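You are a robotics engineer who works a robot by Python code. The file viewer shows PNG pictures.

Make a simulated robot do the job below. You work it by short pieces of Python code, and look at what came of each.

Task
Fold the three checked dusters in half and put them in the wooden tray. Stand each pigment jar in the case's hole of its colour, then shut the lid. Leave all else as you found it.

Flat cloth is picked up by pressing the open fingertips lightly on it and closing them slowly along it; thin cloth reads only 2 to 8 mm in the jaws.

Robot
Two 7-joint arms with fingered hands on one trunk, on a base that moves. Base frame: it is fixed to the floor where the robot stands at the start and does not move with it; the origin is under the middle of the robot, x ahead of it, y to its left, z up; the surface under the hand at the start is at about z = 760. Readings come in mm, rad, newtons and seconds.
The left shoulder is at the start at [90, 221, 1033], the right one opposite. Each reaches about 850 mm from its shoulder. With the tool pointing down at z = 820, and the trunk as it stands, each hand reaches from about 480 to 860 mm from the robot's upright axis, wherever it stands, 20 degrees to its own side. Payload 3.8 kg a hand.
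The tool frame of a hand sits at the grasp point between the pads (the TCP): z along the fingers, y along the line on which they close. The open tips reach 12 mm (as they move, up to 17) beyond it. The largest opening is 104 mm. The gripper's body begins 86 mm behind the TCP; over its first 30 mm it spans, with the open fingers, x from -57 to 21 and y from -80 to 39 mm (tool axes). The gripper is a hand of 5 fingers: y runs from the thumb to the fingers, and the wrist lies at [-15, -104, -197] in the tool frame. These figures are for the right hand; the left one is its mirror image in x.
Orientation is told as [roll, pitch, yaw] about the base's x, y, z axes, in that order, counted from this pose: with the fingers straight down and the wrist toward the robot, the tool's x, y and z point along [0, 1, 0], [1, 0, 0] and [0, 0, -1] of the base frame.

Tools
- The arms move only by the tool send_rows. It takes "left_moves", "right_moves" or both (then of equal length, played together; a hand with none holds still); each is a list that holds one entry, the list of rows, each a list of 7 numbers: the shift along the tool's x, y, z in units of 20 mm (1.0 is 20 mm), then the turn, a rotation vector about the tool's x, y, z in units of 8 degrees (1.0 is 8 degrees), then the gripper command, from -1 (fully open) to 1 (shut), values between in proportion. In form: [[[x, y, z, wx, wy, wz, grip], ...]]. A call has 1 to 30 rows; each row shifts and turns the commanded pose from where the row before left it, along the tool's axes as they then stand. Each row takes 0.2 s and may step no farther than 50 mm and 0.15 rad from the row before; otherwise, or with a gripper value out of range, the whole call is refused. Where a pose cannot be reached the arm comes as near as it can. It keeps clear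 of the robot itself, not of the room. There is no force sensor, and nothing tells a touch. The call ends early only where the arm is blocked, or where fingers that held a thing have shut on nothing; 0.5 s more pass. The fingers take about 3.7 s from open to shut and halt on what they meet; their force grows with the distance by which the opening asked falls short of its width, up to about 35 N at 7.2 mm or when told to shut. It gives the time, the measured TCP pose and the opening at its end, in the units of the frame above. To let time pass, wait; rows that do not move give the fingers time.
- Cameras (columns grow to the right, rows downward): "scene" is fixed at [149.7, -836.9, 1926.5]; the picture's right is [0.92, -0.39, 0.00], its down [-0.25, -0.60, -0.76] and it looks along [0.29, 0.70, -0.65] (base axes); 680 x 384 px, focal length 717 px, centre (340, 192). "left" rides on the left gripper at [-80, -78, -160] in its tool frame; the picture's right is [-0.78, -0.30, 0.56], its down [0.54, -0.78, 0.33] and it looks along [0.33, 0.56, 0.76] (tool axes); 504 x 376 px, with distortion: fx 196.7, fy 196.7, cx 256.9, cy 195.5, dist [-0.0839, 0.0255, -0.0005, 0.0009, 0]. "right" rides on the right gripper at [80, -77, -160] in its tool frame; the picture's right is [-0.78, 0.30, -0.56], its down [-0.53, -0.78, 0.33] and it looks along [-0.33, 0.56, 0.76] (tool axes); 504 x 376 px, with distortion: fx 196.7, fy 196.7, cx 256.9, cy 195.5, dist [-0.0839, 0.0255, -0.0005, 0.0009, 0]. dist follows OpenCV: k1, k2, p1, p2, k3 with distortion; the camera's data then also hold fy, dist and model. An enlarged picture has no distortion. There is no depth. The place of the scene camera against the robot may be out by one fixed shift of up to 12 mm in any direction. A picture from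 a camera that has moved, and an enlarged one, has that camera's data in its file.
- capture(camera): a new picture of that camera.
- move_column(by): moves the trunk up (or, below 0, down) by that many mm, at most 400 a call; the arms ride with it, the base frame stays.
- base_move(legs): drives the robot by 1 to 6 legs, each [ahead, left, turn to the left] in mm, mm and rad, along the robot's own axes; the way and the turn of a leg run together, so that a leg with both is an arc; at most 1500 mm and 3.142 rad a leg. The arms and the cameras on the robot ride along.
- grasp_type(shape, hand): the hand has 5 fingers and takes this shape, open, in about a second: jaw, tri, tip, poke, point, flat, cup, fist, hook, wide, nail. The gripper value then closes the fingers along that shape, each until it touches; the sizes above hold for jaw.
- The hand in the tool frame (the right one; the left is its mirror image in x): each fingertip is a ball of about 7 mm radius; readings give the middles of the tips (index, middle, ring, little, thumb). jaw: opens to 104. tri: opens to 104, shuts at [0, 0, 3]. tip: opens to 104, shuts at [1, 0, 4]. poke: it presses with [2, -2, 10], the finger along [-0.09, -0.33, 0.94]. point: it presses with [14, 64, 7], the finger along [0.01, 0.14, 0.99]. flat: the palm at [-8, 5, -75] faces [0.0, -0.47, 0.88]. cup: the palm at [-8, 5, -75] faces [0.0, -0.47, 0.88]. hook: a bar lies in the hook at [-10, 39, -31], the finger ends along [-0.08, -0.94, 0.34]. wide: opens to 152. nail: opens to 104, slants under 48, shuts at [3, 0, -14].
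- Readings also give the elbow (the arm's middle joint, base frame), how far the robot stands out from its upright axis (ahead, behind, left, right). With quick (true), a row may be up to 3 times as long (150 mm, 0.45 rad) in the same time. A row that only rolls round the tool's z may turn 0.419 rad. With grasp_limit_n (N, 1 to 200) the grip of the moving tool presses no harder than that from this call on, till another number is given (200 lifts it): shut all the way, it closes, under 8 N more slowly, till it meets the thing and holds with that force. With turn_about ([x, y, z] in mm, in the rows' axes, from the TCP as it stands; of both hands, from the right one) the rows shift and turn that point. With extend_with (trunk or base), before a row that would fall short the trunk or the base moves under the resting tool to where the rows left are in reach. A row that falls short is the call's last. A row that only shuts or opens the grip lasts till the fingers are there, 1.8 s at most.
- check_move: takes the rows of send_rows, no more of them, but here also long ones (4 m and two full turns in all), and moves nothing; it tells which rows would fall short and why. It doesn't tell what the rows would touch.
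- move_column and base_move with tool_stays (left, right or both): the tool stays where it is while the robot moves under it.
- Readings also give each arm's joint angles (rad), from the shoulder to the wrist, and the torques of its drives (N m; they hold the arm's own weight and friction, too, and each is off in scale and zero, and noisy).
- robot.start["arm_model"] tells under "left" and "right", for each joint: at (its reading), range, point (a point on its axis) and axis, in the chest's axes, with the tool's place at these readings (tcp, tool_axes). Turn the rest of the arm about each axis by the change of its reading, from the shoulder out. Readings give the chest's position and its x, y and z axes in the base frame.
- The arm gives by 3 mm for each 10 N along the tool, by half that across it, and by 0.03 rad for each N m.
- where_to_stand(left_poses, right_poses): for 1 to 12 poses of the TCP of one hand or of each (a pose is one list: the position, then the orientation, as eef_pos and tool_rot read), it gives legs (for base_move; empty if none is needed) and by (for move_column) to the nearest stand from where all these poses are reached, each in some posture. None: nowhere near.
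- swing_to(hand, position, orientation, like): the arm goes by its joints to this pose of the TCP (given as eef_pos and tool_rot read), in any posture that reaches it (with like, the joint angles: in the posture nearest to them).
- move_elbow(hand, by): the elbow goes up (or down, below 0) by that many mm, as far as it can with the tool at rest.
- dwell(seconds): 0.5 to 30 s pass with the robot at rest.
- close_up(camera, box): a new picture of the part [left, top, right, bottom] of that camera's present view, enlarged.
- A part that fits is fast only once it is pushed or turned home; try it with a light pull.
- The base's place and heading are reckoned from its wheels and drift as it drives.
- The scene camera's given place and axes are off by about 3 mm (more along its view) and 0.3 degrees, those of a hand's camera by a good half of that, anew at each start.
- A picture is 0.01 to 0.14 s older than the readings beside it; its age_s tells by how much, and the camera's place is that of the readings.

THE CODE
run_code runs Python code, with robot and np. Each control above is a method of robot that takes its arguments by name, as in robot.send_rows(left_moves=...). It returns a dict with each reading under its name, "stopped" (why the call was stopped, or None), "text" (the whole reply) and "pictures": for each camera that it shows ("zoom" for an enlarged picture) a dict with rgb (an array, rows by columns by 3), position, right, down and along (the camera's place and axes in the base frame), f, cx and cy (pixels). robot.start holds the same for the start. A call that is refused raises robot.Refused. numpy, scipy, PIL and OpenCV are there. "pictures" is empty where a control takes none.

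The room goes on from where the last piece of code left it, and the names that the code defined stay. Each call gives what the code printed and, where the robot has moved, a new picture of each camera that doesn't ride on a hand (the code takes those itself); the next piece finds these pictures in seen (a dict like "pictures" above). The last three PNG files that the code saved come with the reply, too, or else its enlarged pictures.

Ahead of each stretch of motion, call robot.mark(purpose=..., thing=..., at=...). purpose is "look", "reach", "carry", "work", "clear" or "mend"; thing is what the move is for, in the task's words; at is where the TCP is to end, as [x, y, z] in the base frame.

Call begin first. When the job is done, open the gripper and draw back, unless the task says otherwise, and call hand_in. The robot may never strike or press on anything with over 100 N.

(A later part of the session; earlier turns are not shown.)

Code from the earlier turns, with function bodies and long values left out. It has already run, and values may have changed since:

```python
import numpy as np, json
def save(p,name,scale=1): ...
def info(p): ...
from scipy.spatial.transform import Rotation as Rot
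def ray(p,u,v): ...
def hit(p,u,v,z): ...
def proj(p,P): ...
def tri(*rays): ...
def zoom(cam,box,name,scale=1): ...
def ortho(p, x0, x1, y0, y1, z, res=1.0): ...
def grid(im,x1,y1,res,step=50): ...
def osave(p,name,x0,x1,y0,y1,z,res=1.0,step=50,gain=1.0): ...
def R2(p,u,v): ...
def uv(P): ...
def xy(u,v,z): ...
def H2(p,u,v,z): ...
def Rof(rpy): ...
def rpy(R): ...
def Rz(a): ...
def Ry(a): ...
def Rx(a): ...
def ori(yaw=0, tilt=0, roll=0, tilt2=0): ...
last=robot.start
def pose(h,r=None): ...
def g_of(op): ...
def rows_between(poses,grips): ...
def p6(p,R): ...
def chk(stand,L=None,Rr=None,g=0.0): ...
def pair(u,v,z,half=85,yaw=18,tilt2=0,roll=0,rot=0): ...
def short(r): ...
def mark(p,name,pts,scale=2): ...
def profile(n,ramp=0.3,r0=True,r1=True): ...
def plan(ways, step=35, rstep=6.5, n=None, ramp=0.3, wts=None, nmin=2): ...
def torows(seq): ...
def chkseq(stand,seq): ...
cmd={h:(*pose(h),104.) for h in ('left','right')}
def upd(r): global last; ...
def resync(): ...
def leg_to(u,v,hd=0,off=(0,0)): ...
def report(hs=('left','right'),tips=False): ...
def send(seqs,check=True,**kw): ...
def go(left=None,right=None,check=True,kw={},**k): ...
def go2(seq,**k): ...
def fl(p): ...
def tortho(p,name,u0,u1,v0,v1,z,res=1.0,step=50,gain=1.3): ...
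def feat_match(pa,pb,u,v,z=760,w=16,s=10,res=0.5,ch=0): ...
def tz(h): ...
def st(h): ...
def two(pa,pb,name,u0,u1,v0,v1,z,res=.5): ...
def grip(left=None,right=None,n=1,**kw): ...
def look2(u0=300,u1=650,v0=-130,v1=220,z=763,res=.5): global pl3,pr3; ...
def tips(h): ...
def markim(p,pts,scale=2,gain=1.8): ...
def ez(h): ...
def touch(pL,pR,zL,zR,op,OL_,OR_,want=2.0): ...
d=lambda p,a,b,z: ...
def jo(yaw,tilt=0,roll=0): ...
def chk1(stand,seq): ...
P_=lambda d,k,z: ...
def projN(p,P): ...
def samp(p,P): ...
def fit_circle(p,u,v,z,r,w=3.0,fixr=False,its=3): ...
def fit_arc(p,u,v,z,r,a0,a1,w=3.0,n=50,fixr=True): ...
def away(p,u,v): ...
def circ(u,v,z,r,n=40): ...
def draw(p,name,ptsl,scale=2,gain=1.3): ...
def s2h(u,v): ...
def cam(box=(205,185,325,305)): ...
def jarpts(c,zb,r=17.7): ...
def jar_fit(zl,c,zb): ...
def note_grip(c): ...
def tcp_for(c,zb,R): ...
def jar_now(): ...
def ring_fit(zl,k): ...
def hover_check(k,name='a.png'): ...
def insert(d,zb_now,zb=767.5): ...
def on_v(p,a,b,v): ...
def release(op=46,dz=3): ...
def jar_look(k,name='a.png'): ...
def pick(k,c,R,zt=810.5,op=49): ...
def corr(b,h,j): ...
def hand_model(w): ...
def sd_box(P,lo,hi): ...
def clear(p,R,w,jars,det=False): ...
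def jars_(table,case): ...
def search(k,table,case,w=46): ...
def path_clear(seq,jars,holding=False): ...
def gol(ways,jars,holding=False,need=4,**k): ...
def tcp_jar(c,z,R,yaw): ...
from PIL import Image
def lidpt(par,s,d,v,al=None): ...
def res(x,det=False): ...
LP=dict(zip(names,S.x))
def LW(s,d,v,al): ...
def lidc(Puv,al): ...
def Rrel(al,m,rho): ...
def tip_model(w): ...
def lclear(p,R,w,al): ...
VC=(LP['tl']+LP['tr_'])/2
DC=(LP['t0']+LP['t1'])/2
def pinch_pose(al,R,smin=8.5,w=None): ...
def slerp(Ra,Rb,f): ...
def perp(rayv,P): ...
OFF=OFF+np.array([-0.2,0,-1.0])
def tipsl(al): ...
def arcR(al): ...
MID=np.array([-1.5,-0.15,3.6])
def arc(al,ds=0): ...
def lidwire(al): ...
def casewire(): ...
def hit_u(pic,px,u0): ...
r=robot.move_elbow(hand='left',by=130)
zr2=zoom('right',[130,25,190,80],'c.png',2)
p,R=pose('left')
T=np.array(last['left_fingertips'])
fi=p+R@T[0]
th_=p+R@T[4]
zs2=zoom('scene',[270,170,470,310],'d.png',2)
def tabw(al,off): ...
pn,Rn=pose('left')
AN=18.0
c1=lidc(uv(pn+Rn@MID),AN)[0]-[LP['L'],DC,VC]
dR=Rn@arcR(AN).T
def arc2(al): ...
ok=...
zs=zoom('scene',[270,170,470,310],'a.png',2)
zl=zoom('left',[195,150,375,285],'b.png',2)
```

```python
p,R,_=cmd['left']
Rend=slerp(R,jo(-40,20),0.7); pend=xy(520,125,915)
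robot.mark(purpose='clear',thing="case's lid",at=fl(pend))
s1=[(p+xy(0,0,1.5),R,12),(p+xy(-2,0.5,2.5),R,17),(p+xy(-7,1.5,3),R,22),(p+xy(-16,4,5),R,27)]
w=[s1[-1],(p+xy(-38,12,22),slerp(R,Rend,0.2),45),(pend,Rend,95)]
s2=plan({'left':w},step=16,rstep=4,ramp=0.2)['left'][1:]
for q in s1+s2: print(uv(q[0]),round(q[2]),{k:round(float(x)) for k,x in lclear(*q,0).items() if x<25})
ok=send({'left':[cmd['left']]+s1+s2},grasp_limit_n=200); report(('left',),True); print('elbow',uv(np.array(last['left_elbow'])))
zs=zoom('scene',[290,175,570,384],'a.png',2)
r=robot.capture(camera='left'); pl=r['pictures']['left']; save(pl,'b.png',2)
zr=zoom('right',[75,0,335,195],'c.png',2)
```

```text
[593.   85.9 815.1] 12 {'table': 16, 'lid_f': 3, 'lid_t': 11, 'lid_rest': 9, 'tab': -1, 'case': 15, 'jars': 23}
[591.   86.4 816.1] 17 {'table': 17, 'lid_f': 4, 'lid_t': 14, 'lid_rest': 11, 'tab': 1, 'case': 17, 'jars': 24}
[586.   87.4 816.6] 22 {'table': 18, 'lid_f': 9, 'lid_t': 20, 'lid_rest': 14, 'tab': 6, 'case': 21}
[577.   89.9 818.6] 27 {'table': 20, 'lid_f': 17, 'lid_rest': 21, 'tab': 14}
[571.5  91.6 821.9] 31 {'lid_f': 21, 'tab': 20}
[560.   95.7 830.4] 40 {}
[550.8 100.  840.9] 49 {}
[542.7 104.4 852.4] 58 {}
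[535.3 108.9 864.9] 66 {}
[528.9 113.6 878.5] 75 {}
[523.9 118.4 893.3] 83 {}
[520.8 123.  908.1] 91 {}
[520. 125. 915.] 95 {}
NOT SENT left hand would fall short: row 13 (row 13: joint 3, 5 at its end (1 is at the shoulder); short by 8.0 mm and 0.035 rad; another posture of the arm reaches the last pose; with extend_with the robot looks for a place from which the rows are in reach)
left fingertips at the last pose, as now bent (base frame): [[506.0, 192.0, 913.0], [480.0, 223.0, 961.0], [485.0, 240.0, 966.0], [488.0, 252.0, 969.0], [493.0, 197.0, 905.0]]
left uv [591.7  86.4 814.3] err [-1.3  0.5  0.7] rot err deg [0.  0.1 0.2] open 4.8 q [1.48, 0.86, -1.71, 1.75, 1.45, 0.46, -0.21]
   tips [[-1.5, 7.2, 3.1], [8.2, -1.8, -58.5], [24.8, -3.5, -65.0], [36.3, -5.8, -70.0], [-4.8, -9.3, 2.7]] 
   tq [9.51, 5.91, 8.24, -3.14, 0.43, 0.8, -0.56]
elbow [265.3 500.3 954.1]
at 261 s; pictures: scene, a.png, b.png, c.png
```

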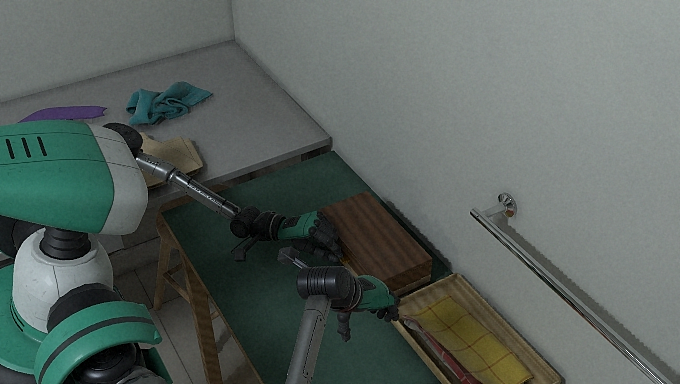

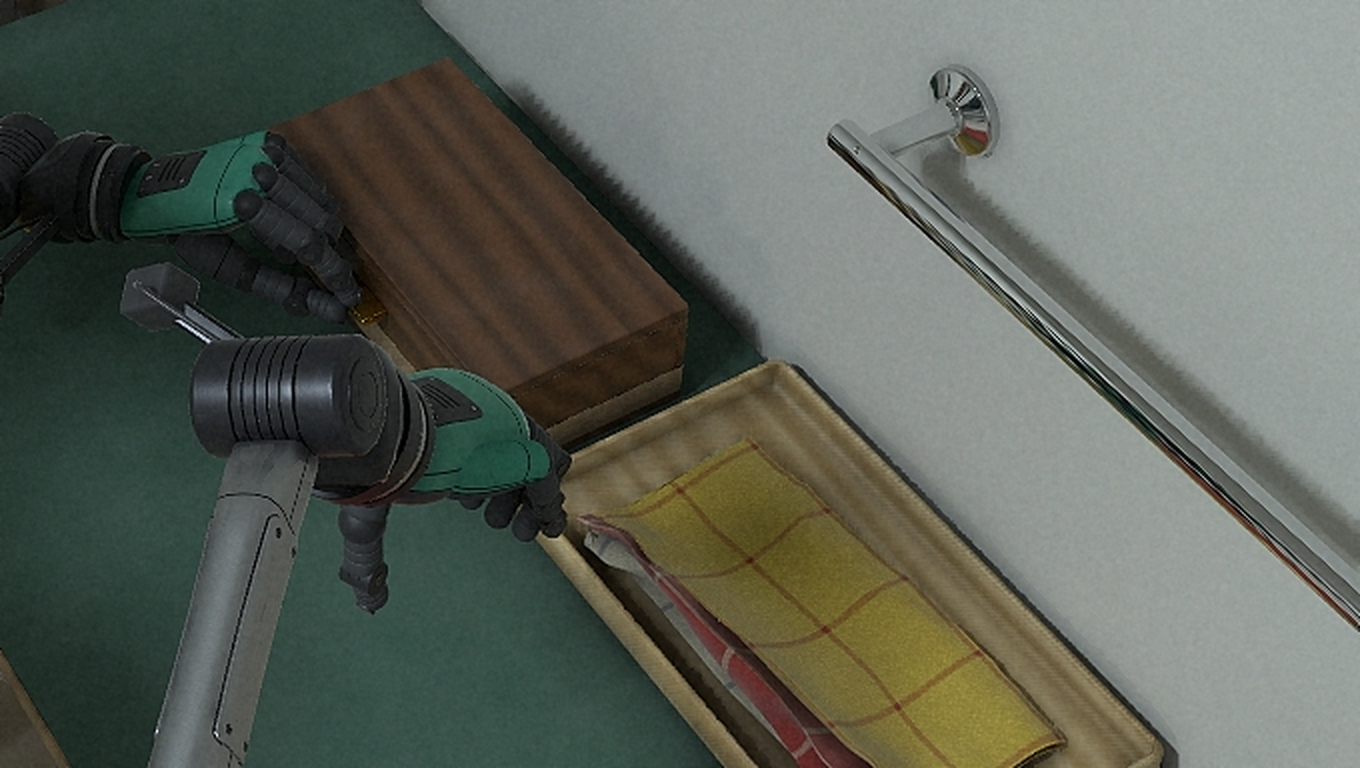

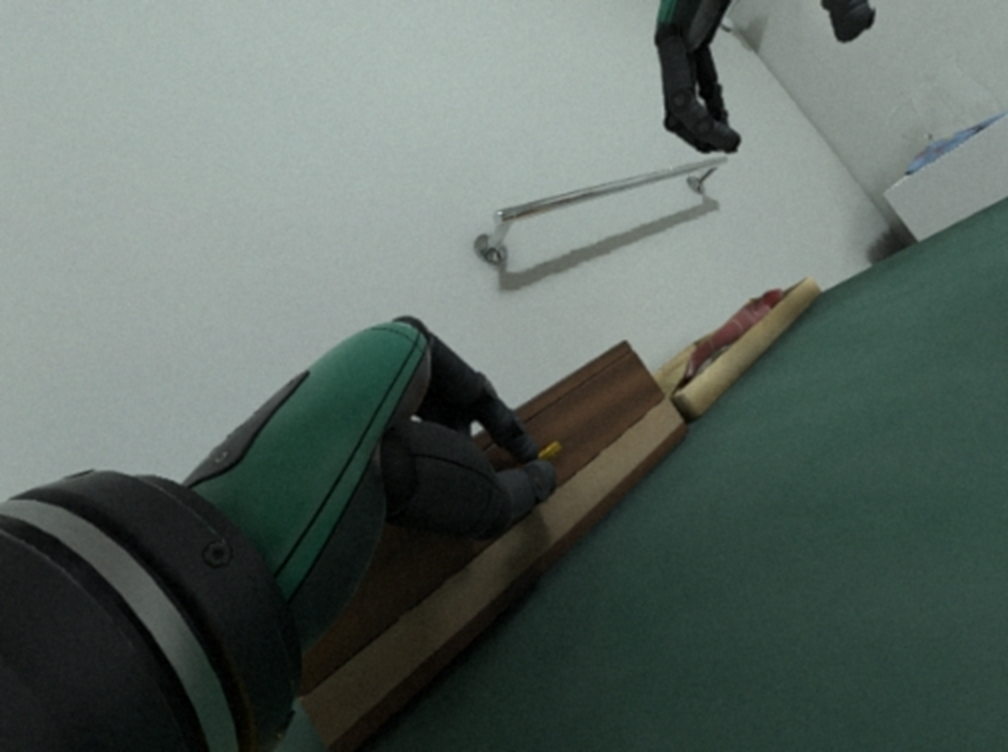

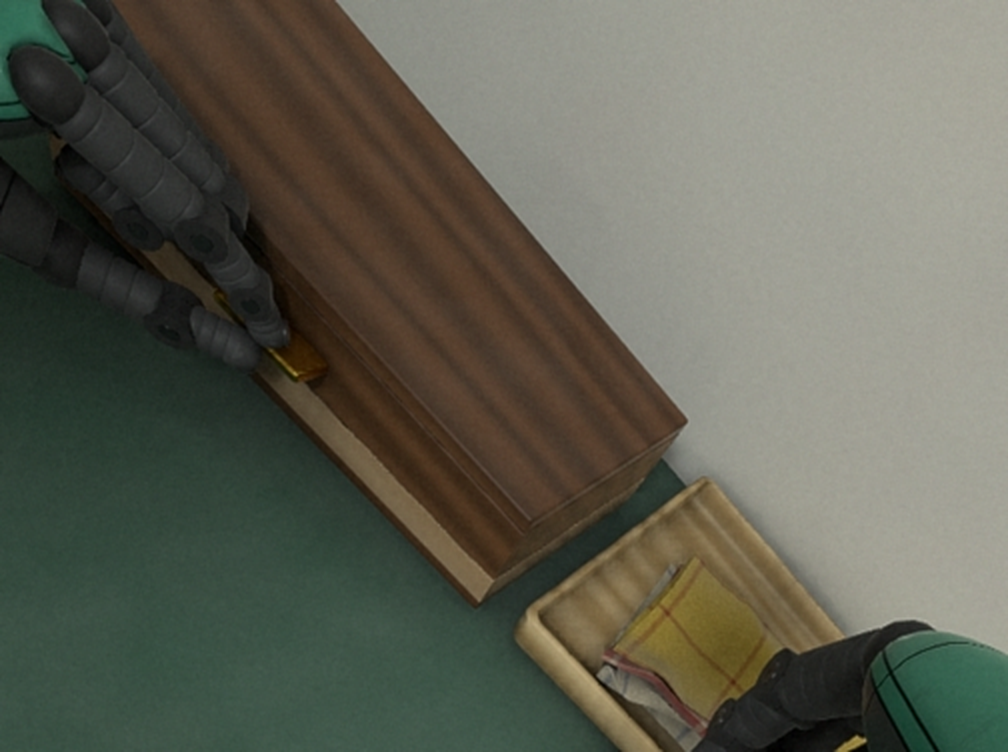

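```python
p,R,_=cmd['left']
def retreat(pend,Rend):
    w=[s1[-1],(p+xy(-38,10,22),slerp(R,Rend,0.2),45),(pend,Rend,95)]
    return s1+plan({'left':w},step=16,rstep=4,ramp=0.2)['left'][1:]
pend=xy(525,110,900); Rend=slerp(R,jo(-50,20),0.15)
seq=retreat(pend,Rend)
# margin test: is a further 30 mm the same way in reach, too?
t_=robot.check_move(left_moves=[torows([cmd['left']]+seq+[(pend+xy(-15,5,25),Rend,95)])])['text']; print(t_[:300])
if 'every row is in reach' in t_:
    robot.mark(purpose='clear',thing="case's lid",at=fl(pend))
    ok=send({'left':[cmd['left']]+seq},grasp_limit_n=200); report(('left',),True); print('elbow',uv(np.array(last['left_elbow'])))
    zs=zoom('scene',[290,175,570,384],'a.png',2)
    r=robot.capture(camera='left'); pl=r['pictures']['left']; save(pl,'b.png',2)
    zr=zoom('right',[75,0,335,195],'c.png',2)
```

```text
every row is in reach
left fingertips at the last pose, as now bent (base frame): [[496.0, 180.0, 926.0], [463.0, 223.0, 957.0], [469.0, 241.0, 959.0], [473.0, 253.0, 961.0], [487.0, 185.0, 913.0]]
left uv [527.6 112.1 897.1] err [ 2.6  2.1 -2.9] rot err deg [ 0.4 -0.   0.1] open 94.7 q [1.68, 1.16, -1.69, 2.17, 2.13, 0.24, -0.78]
   tips [[0.2, 53.6, 4.3], [7.9, -2.9, -46.3], [25.1, -6.9, -54.9], [35.7, -8.8, -61.9], [0.8, -56.6, 3.0]] 
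   tq [7.5, -0.45, 7.77, 2.42, -0.14, 0.84, -0.04]
elbow [ 212.   553.  1006.1]
at 265 s; pictures: scene, a.png, b.png, c.png
```

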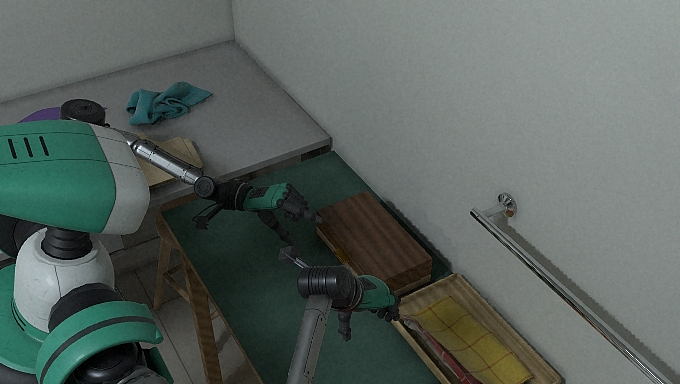

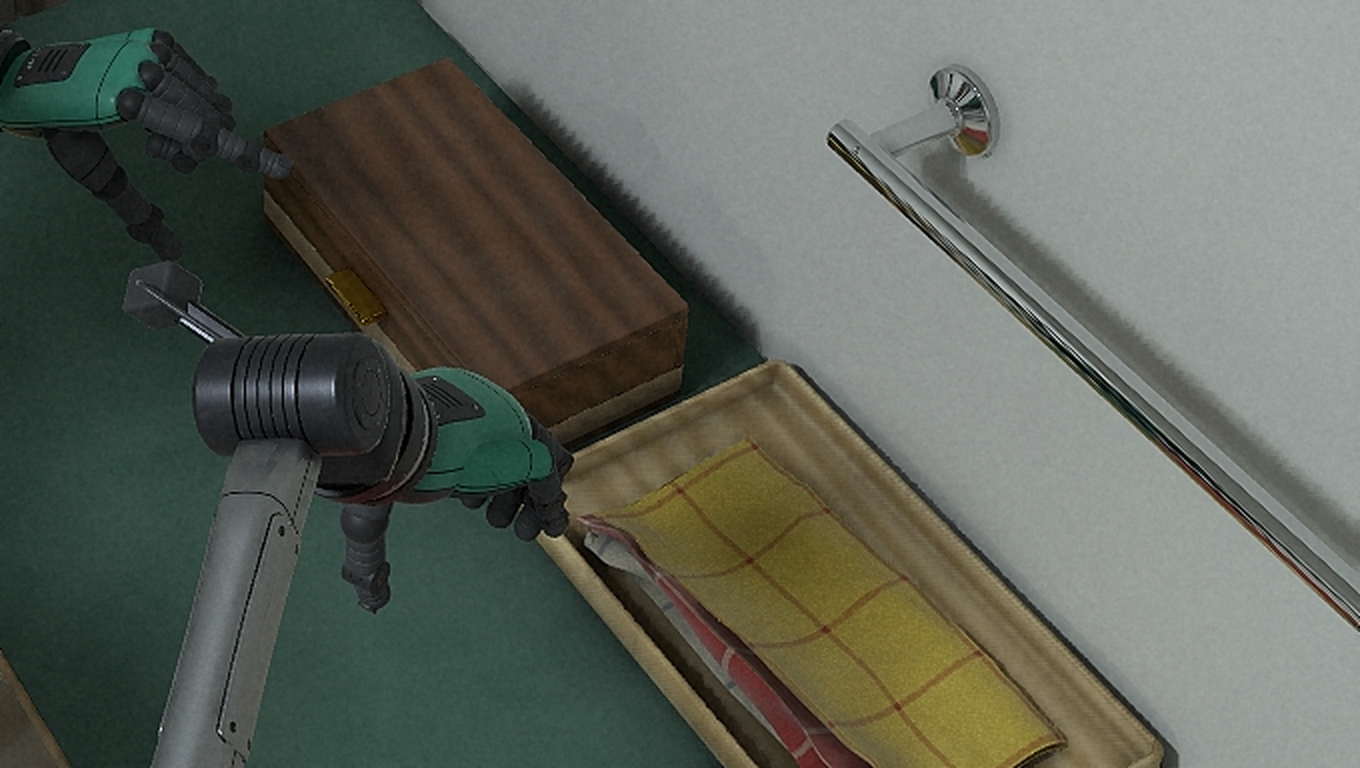

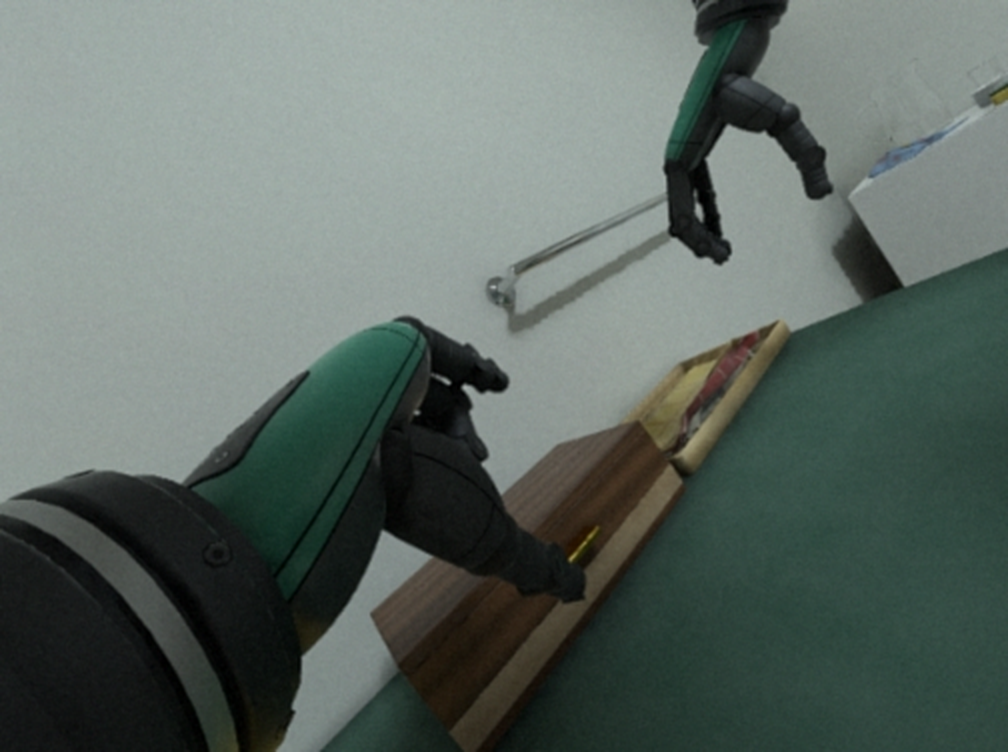

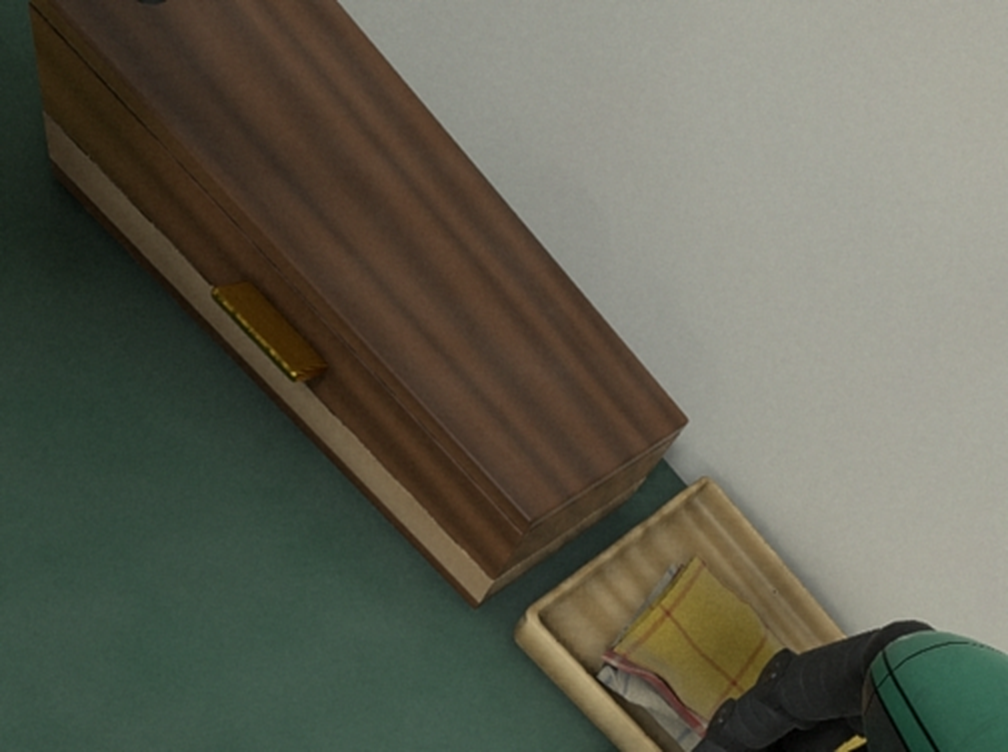

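```python
sc=robot.capture(camera='scene')['pictures']['scene']
a=np.asarray(robot.start['pictures']['scene']['rgb']).astype(np.uint8); b_=np.asarray(sc['rgb']).astype(np.uint8)
Image.fromarray(np.vstack([a,b_])).resize((1020,1152),Image.LANCZOS).save('a.png')
_=zoom('left',[200,195,360,375],'b.png',2)
_=zoom('left',[305,150,405,245],'c.png',2)
print(uv(pose('left')[0]),last['left_opening'],uv(pose('right')[0]),last['right_opening'])
```

```text
[527.6 112.1 897.1] 94.7 [ 486.  -171.6  921.3] 61.8
at 265 s; pictures: a.png, b.png, c.png
```

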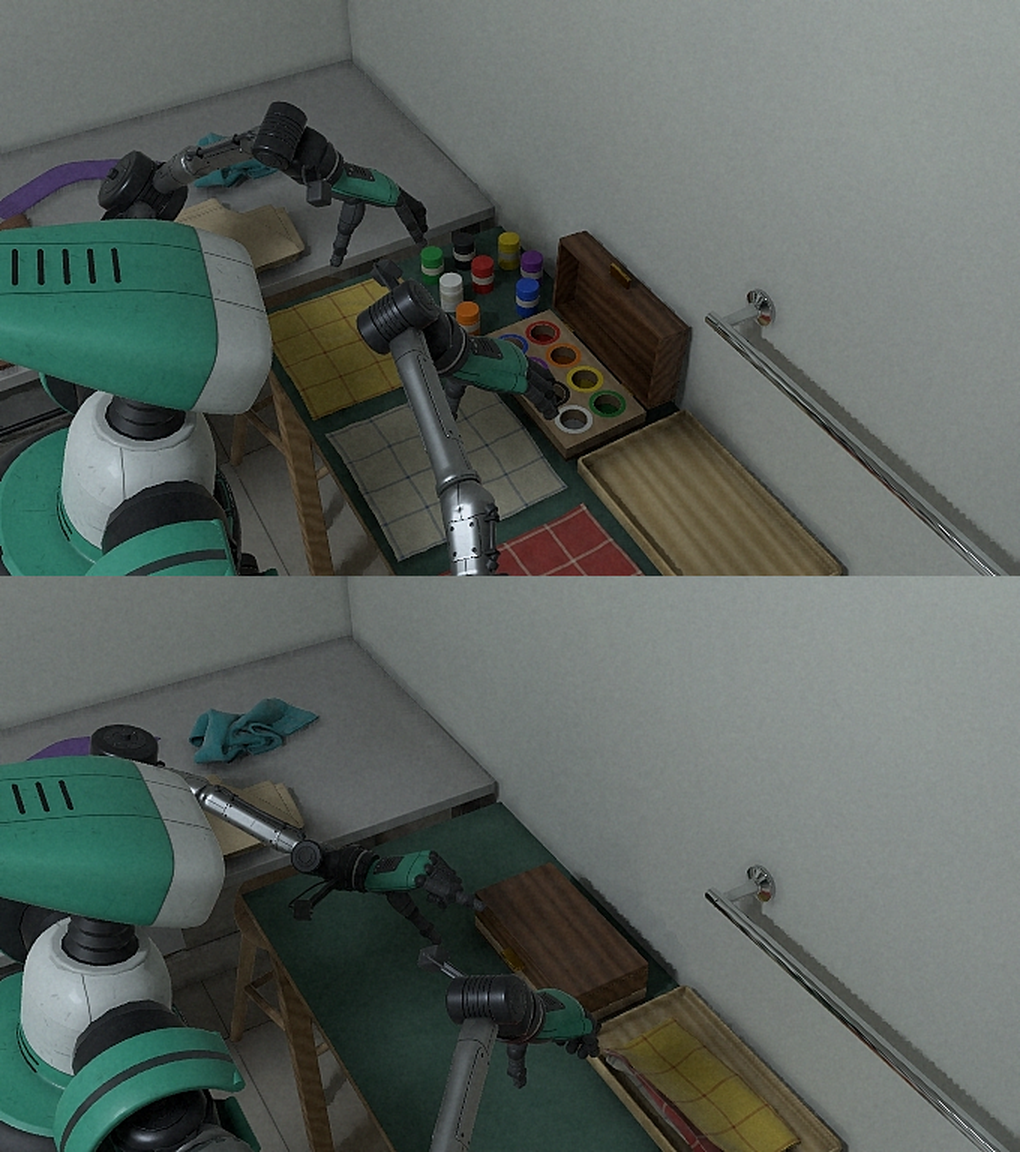

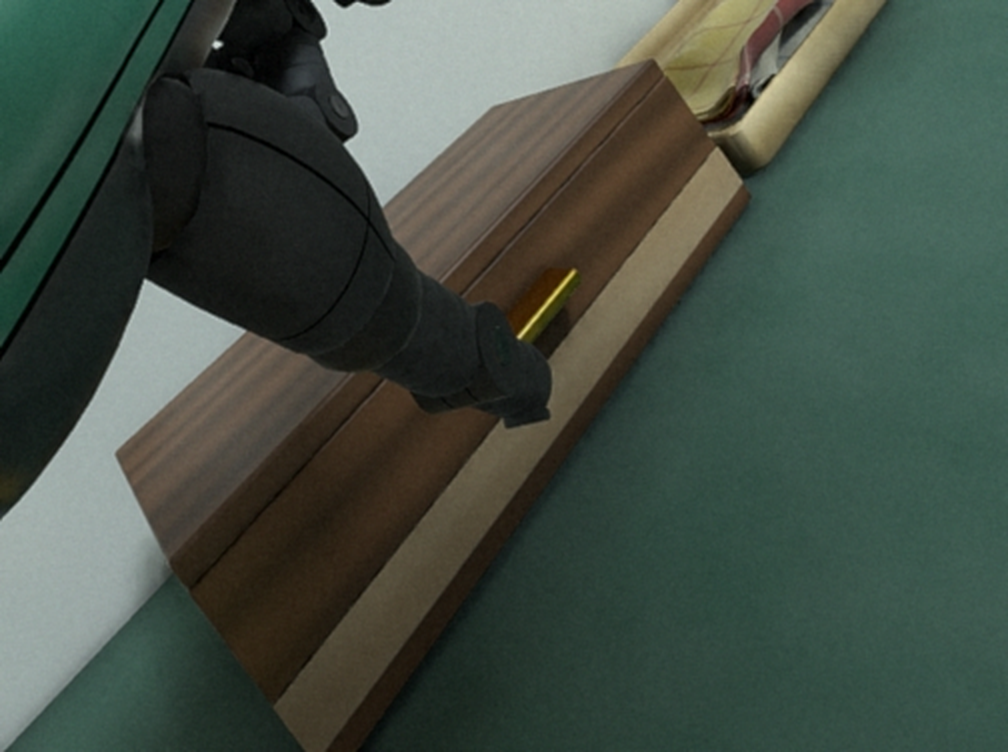

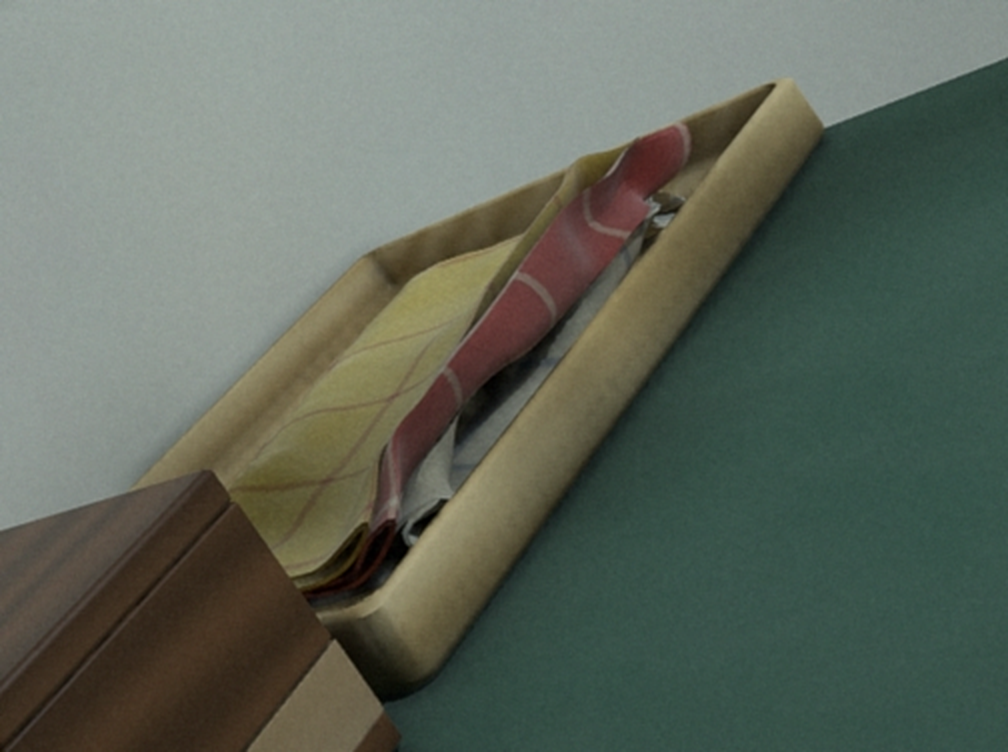

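Request:
hand_in()

```text
Handed in.
```

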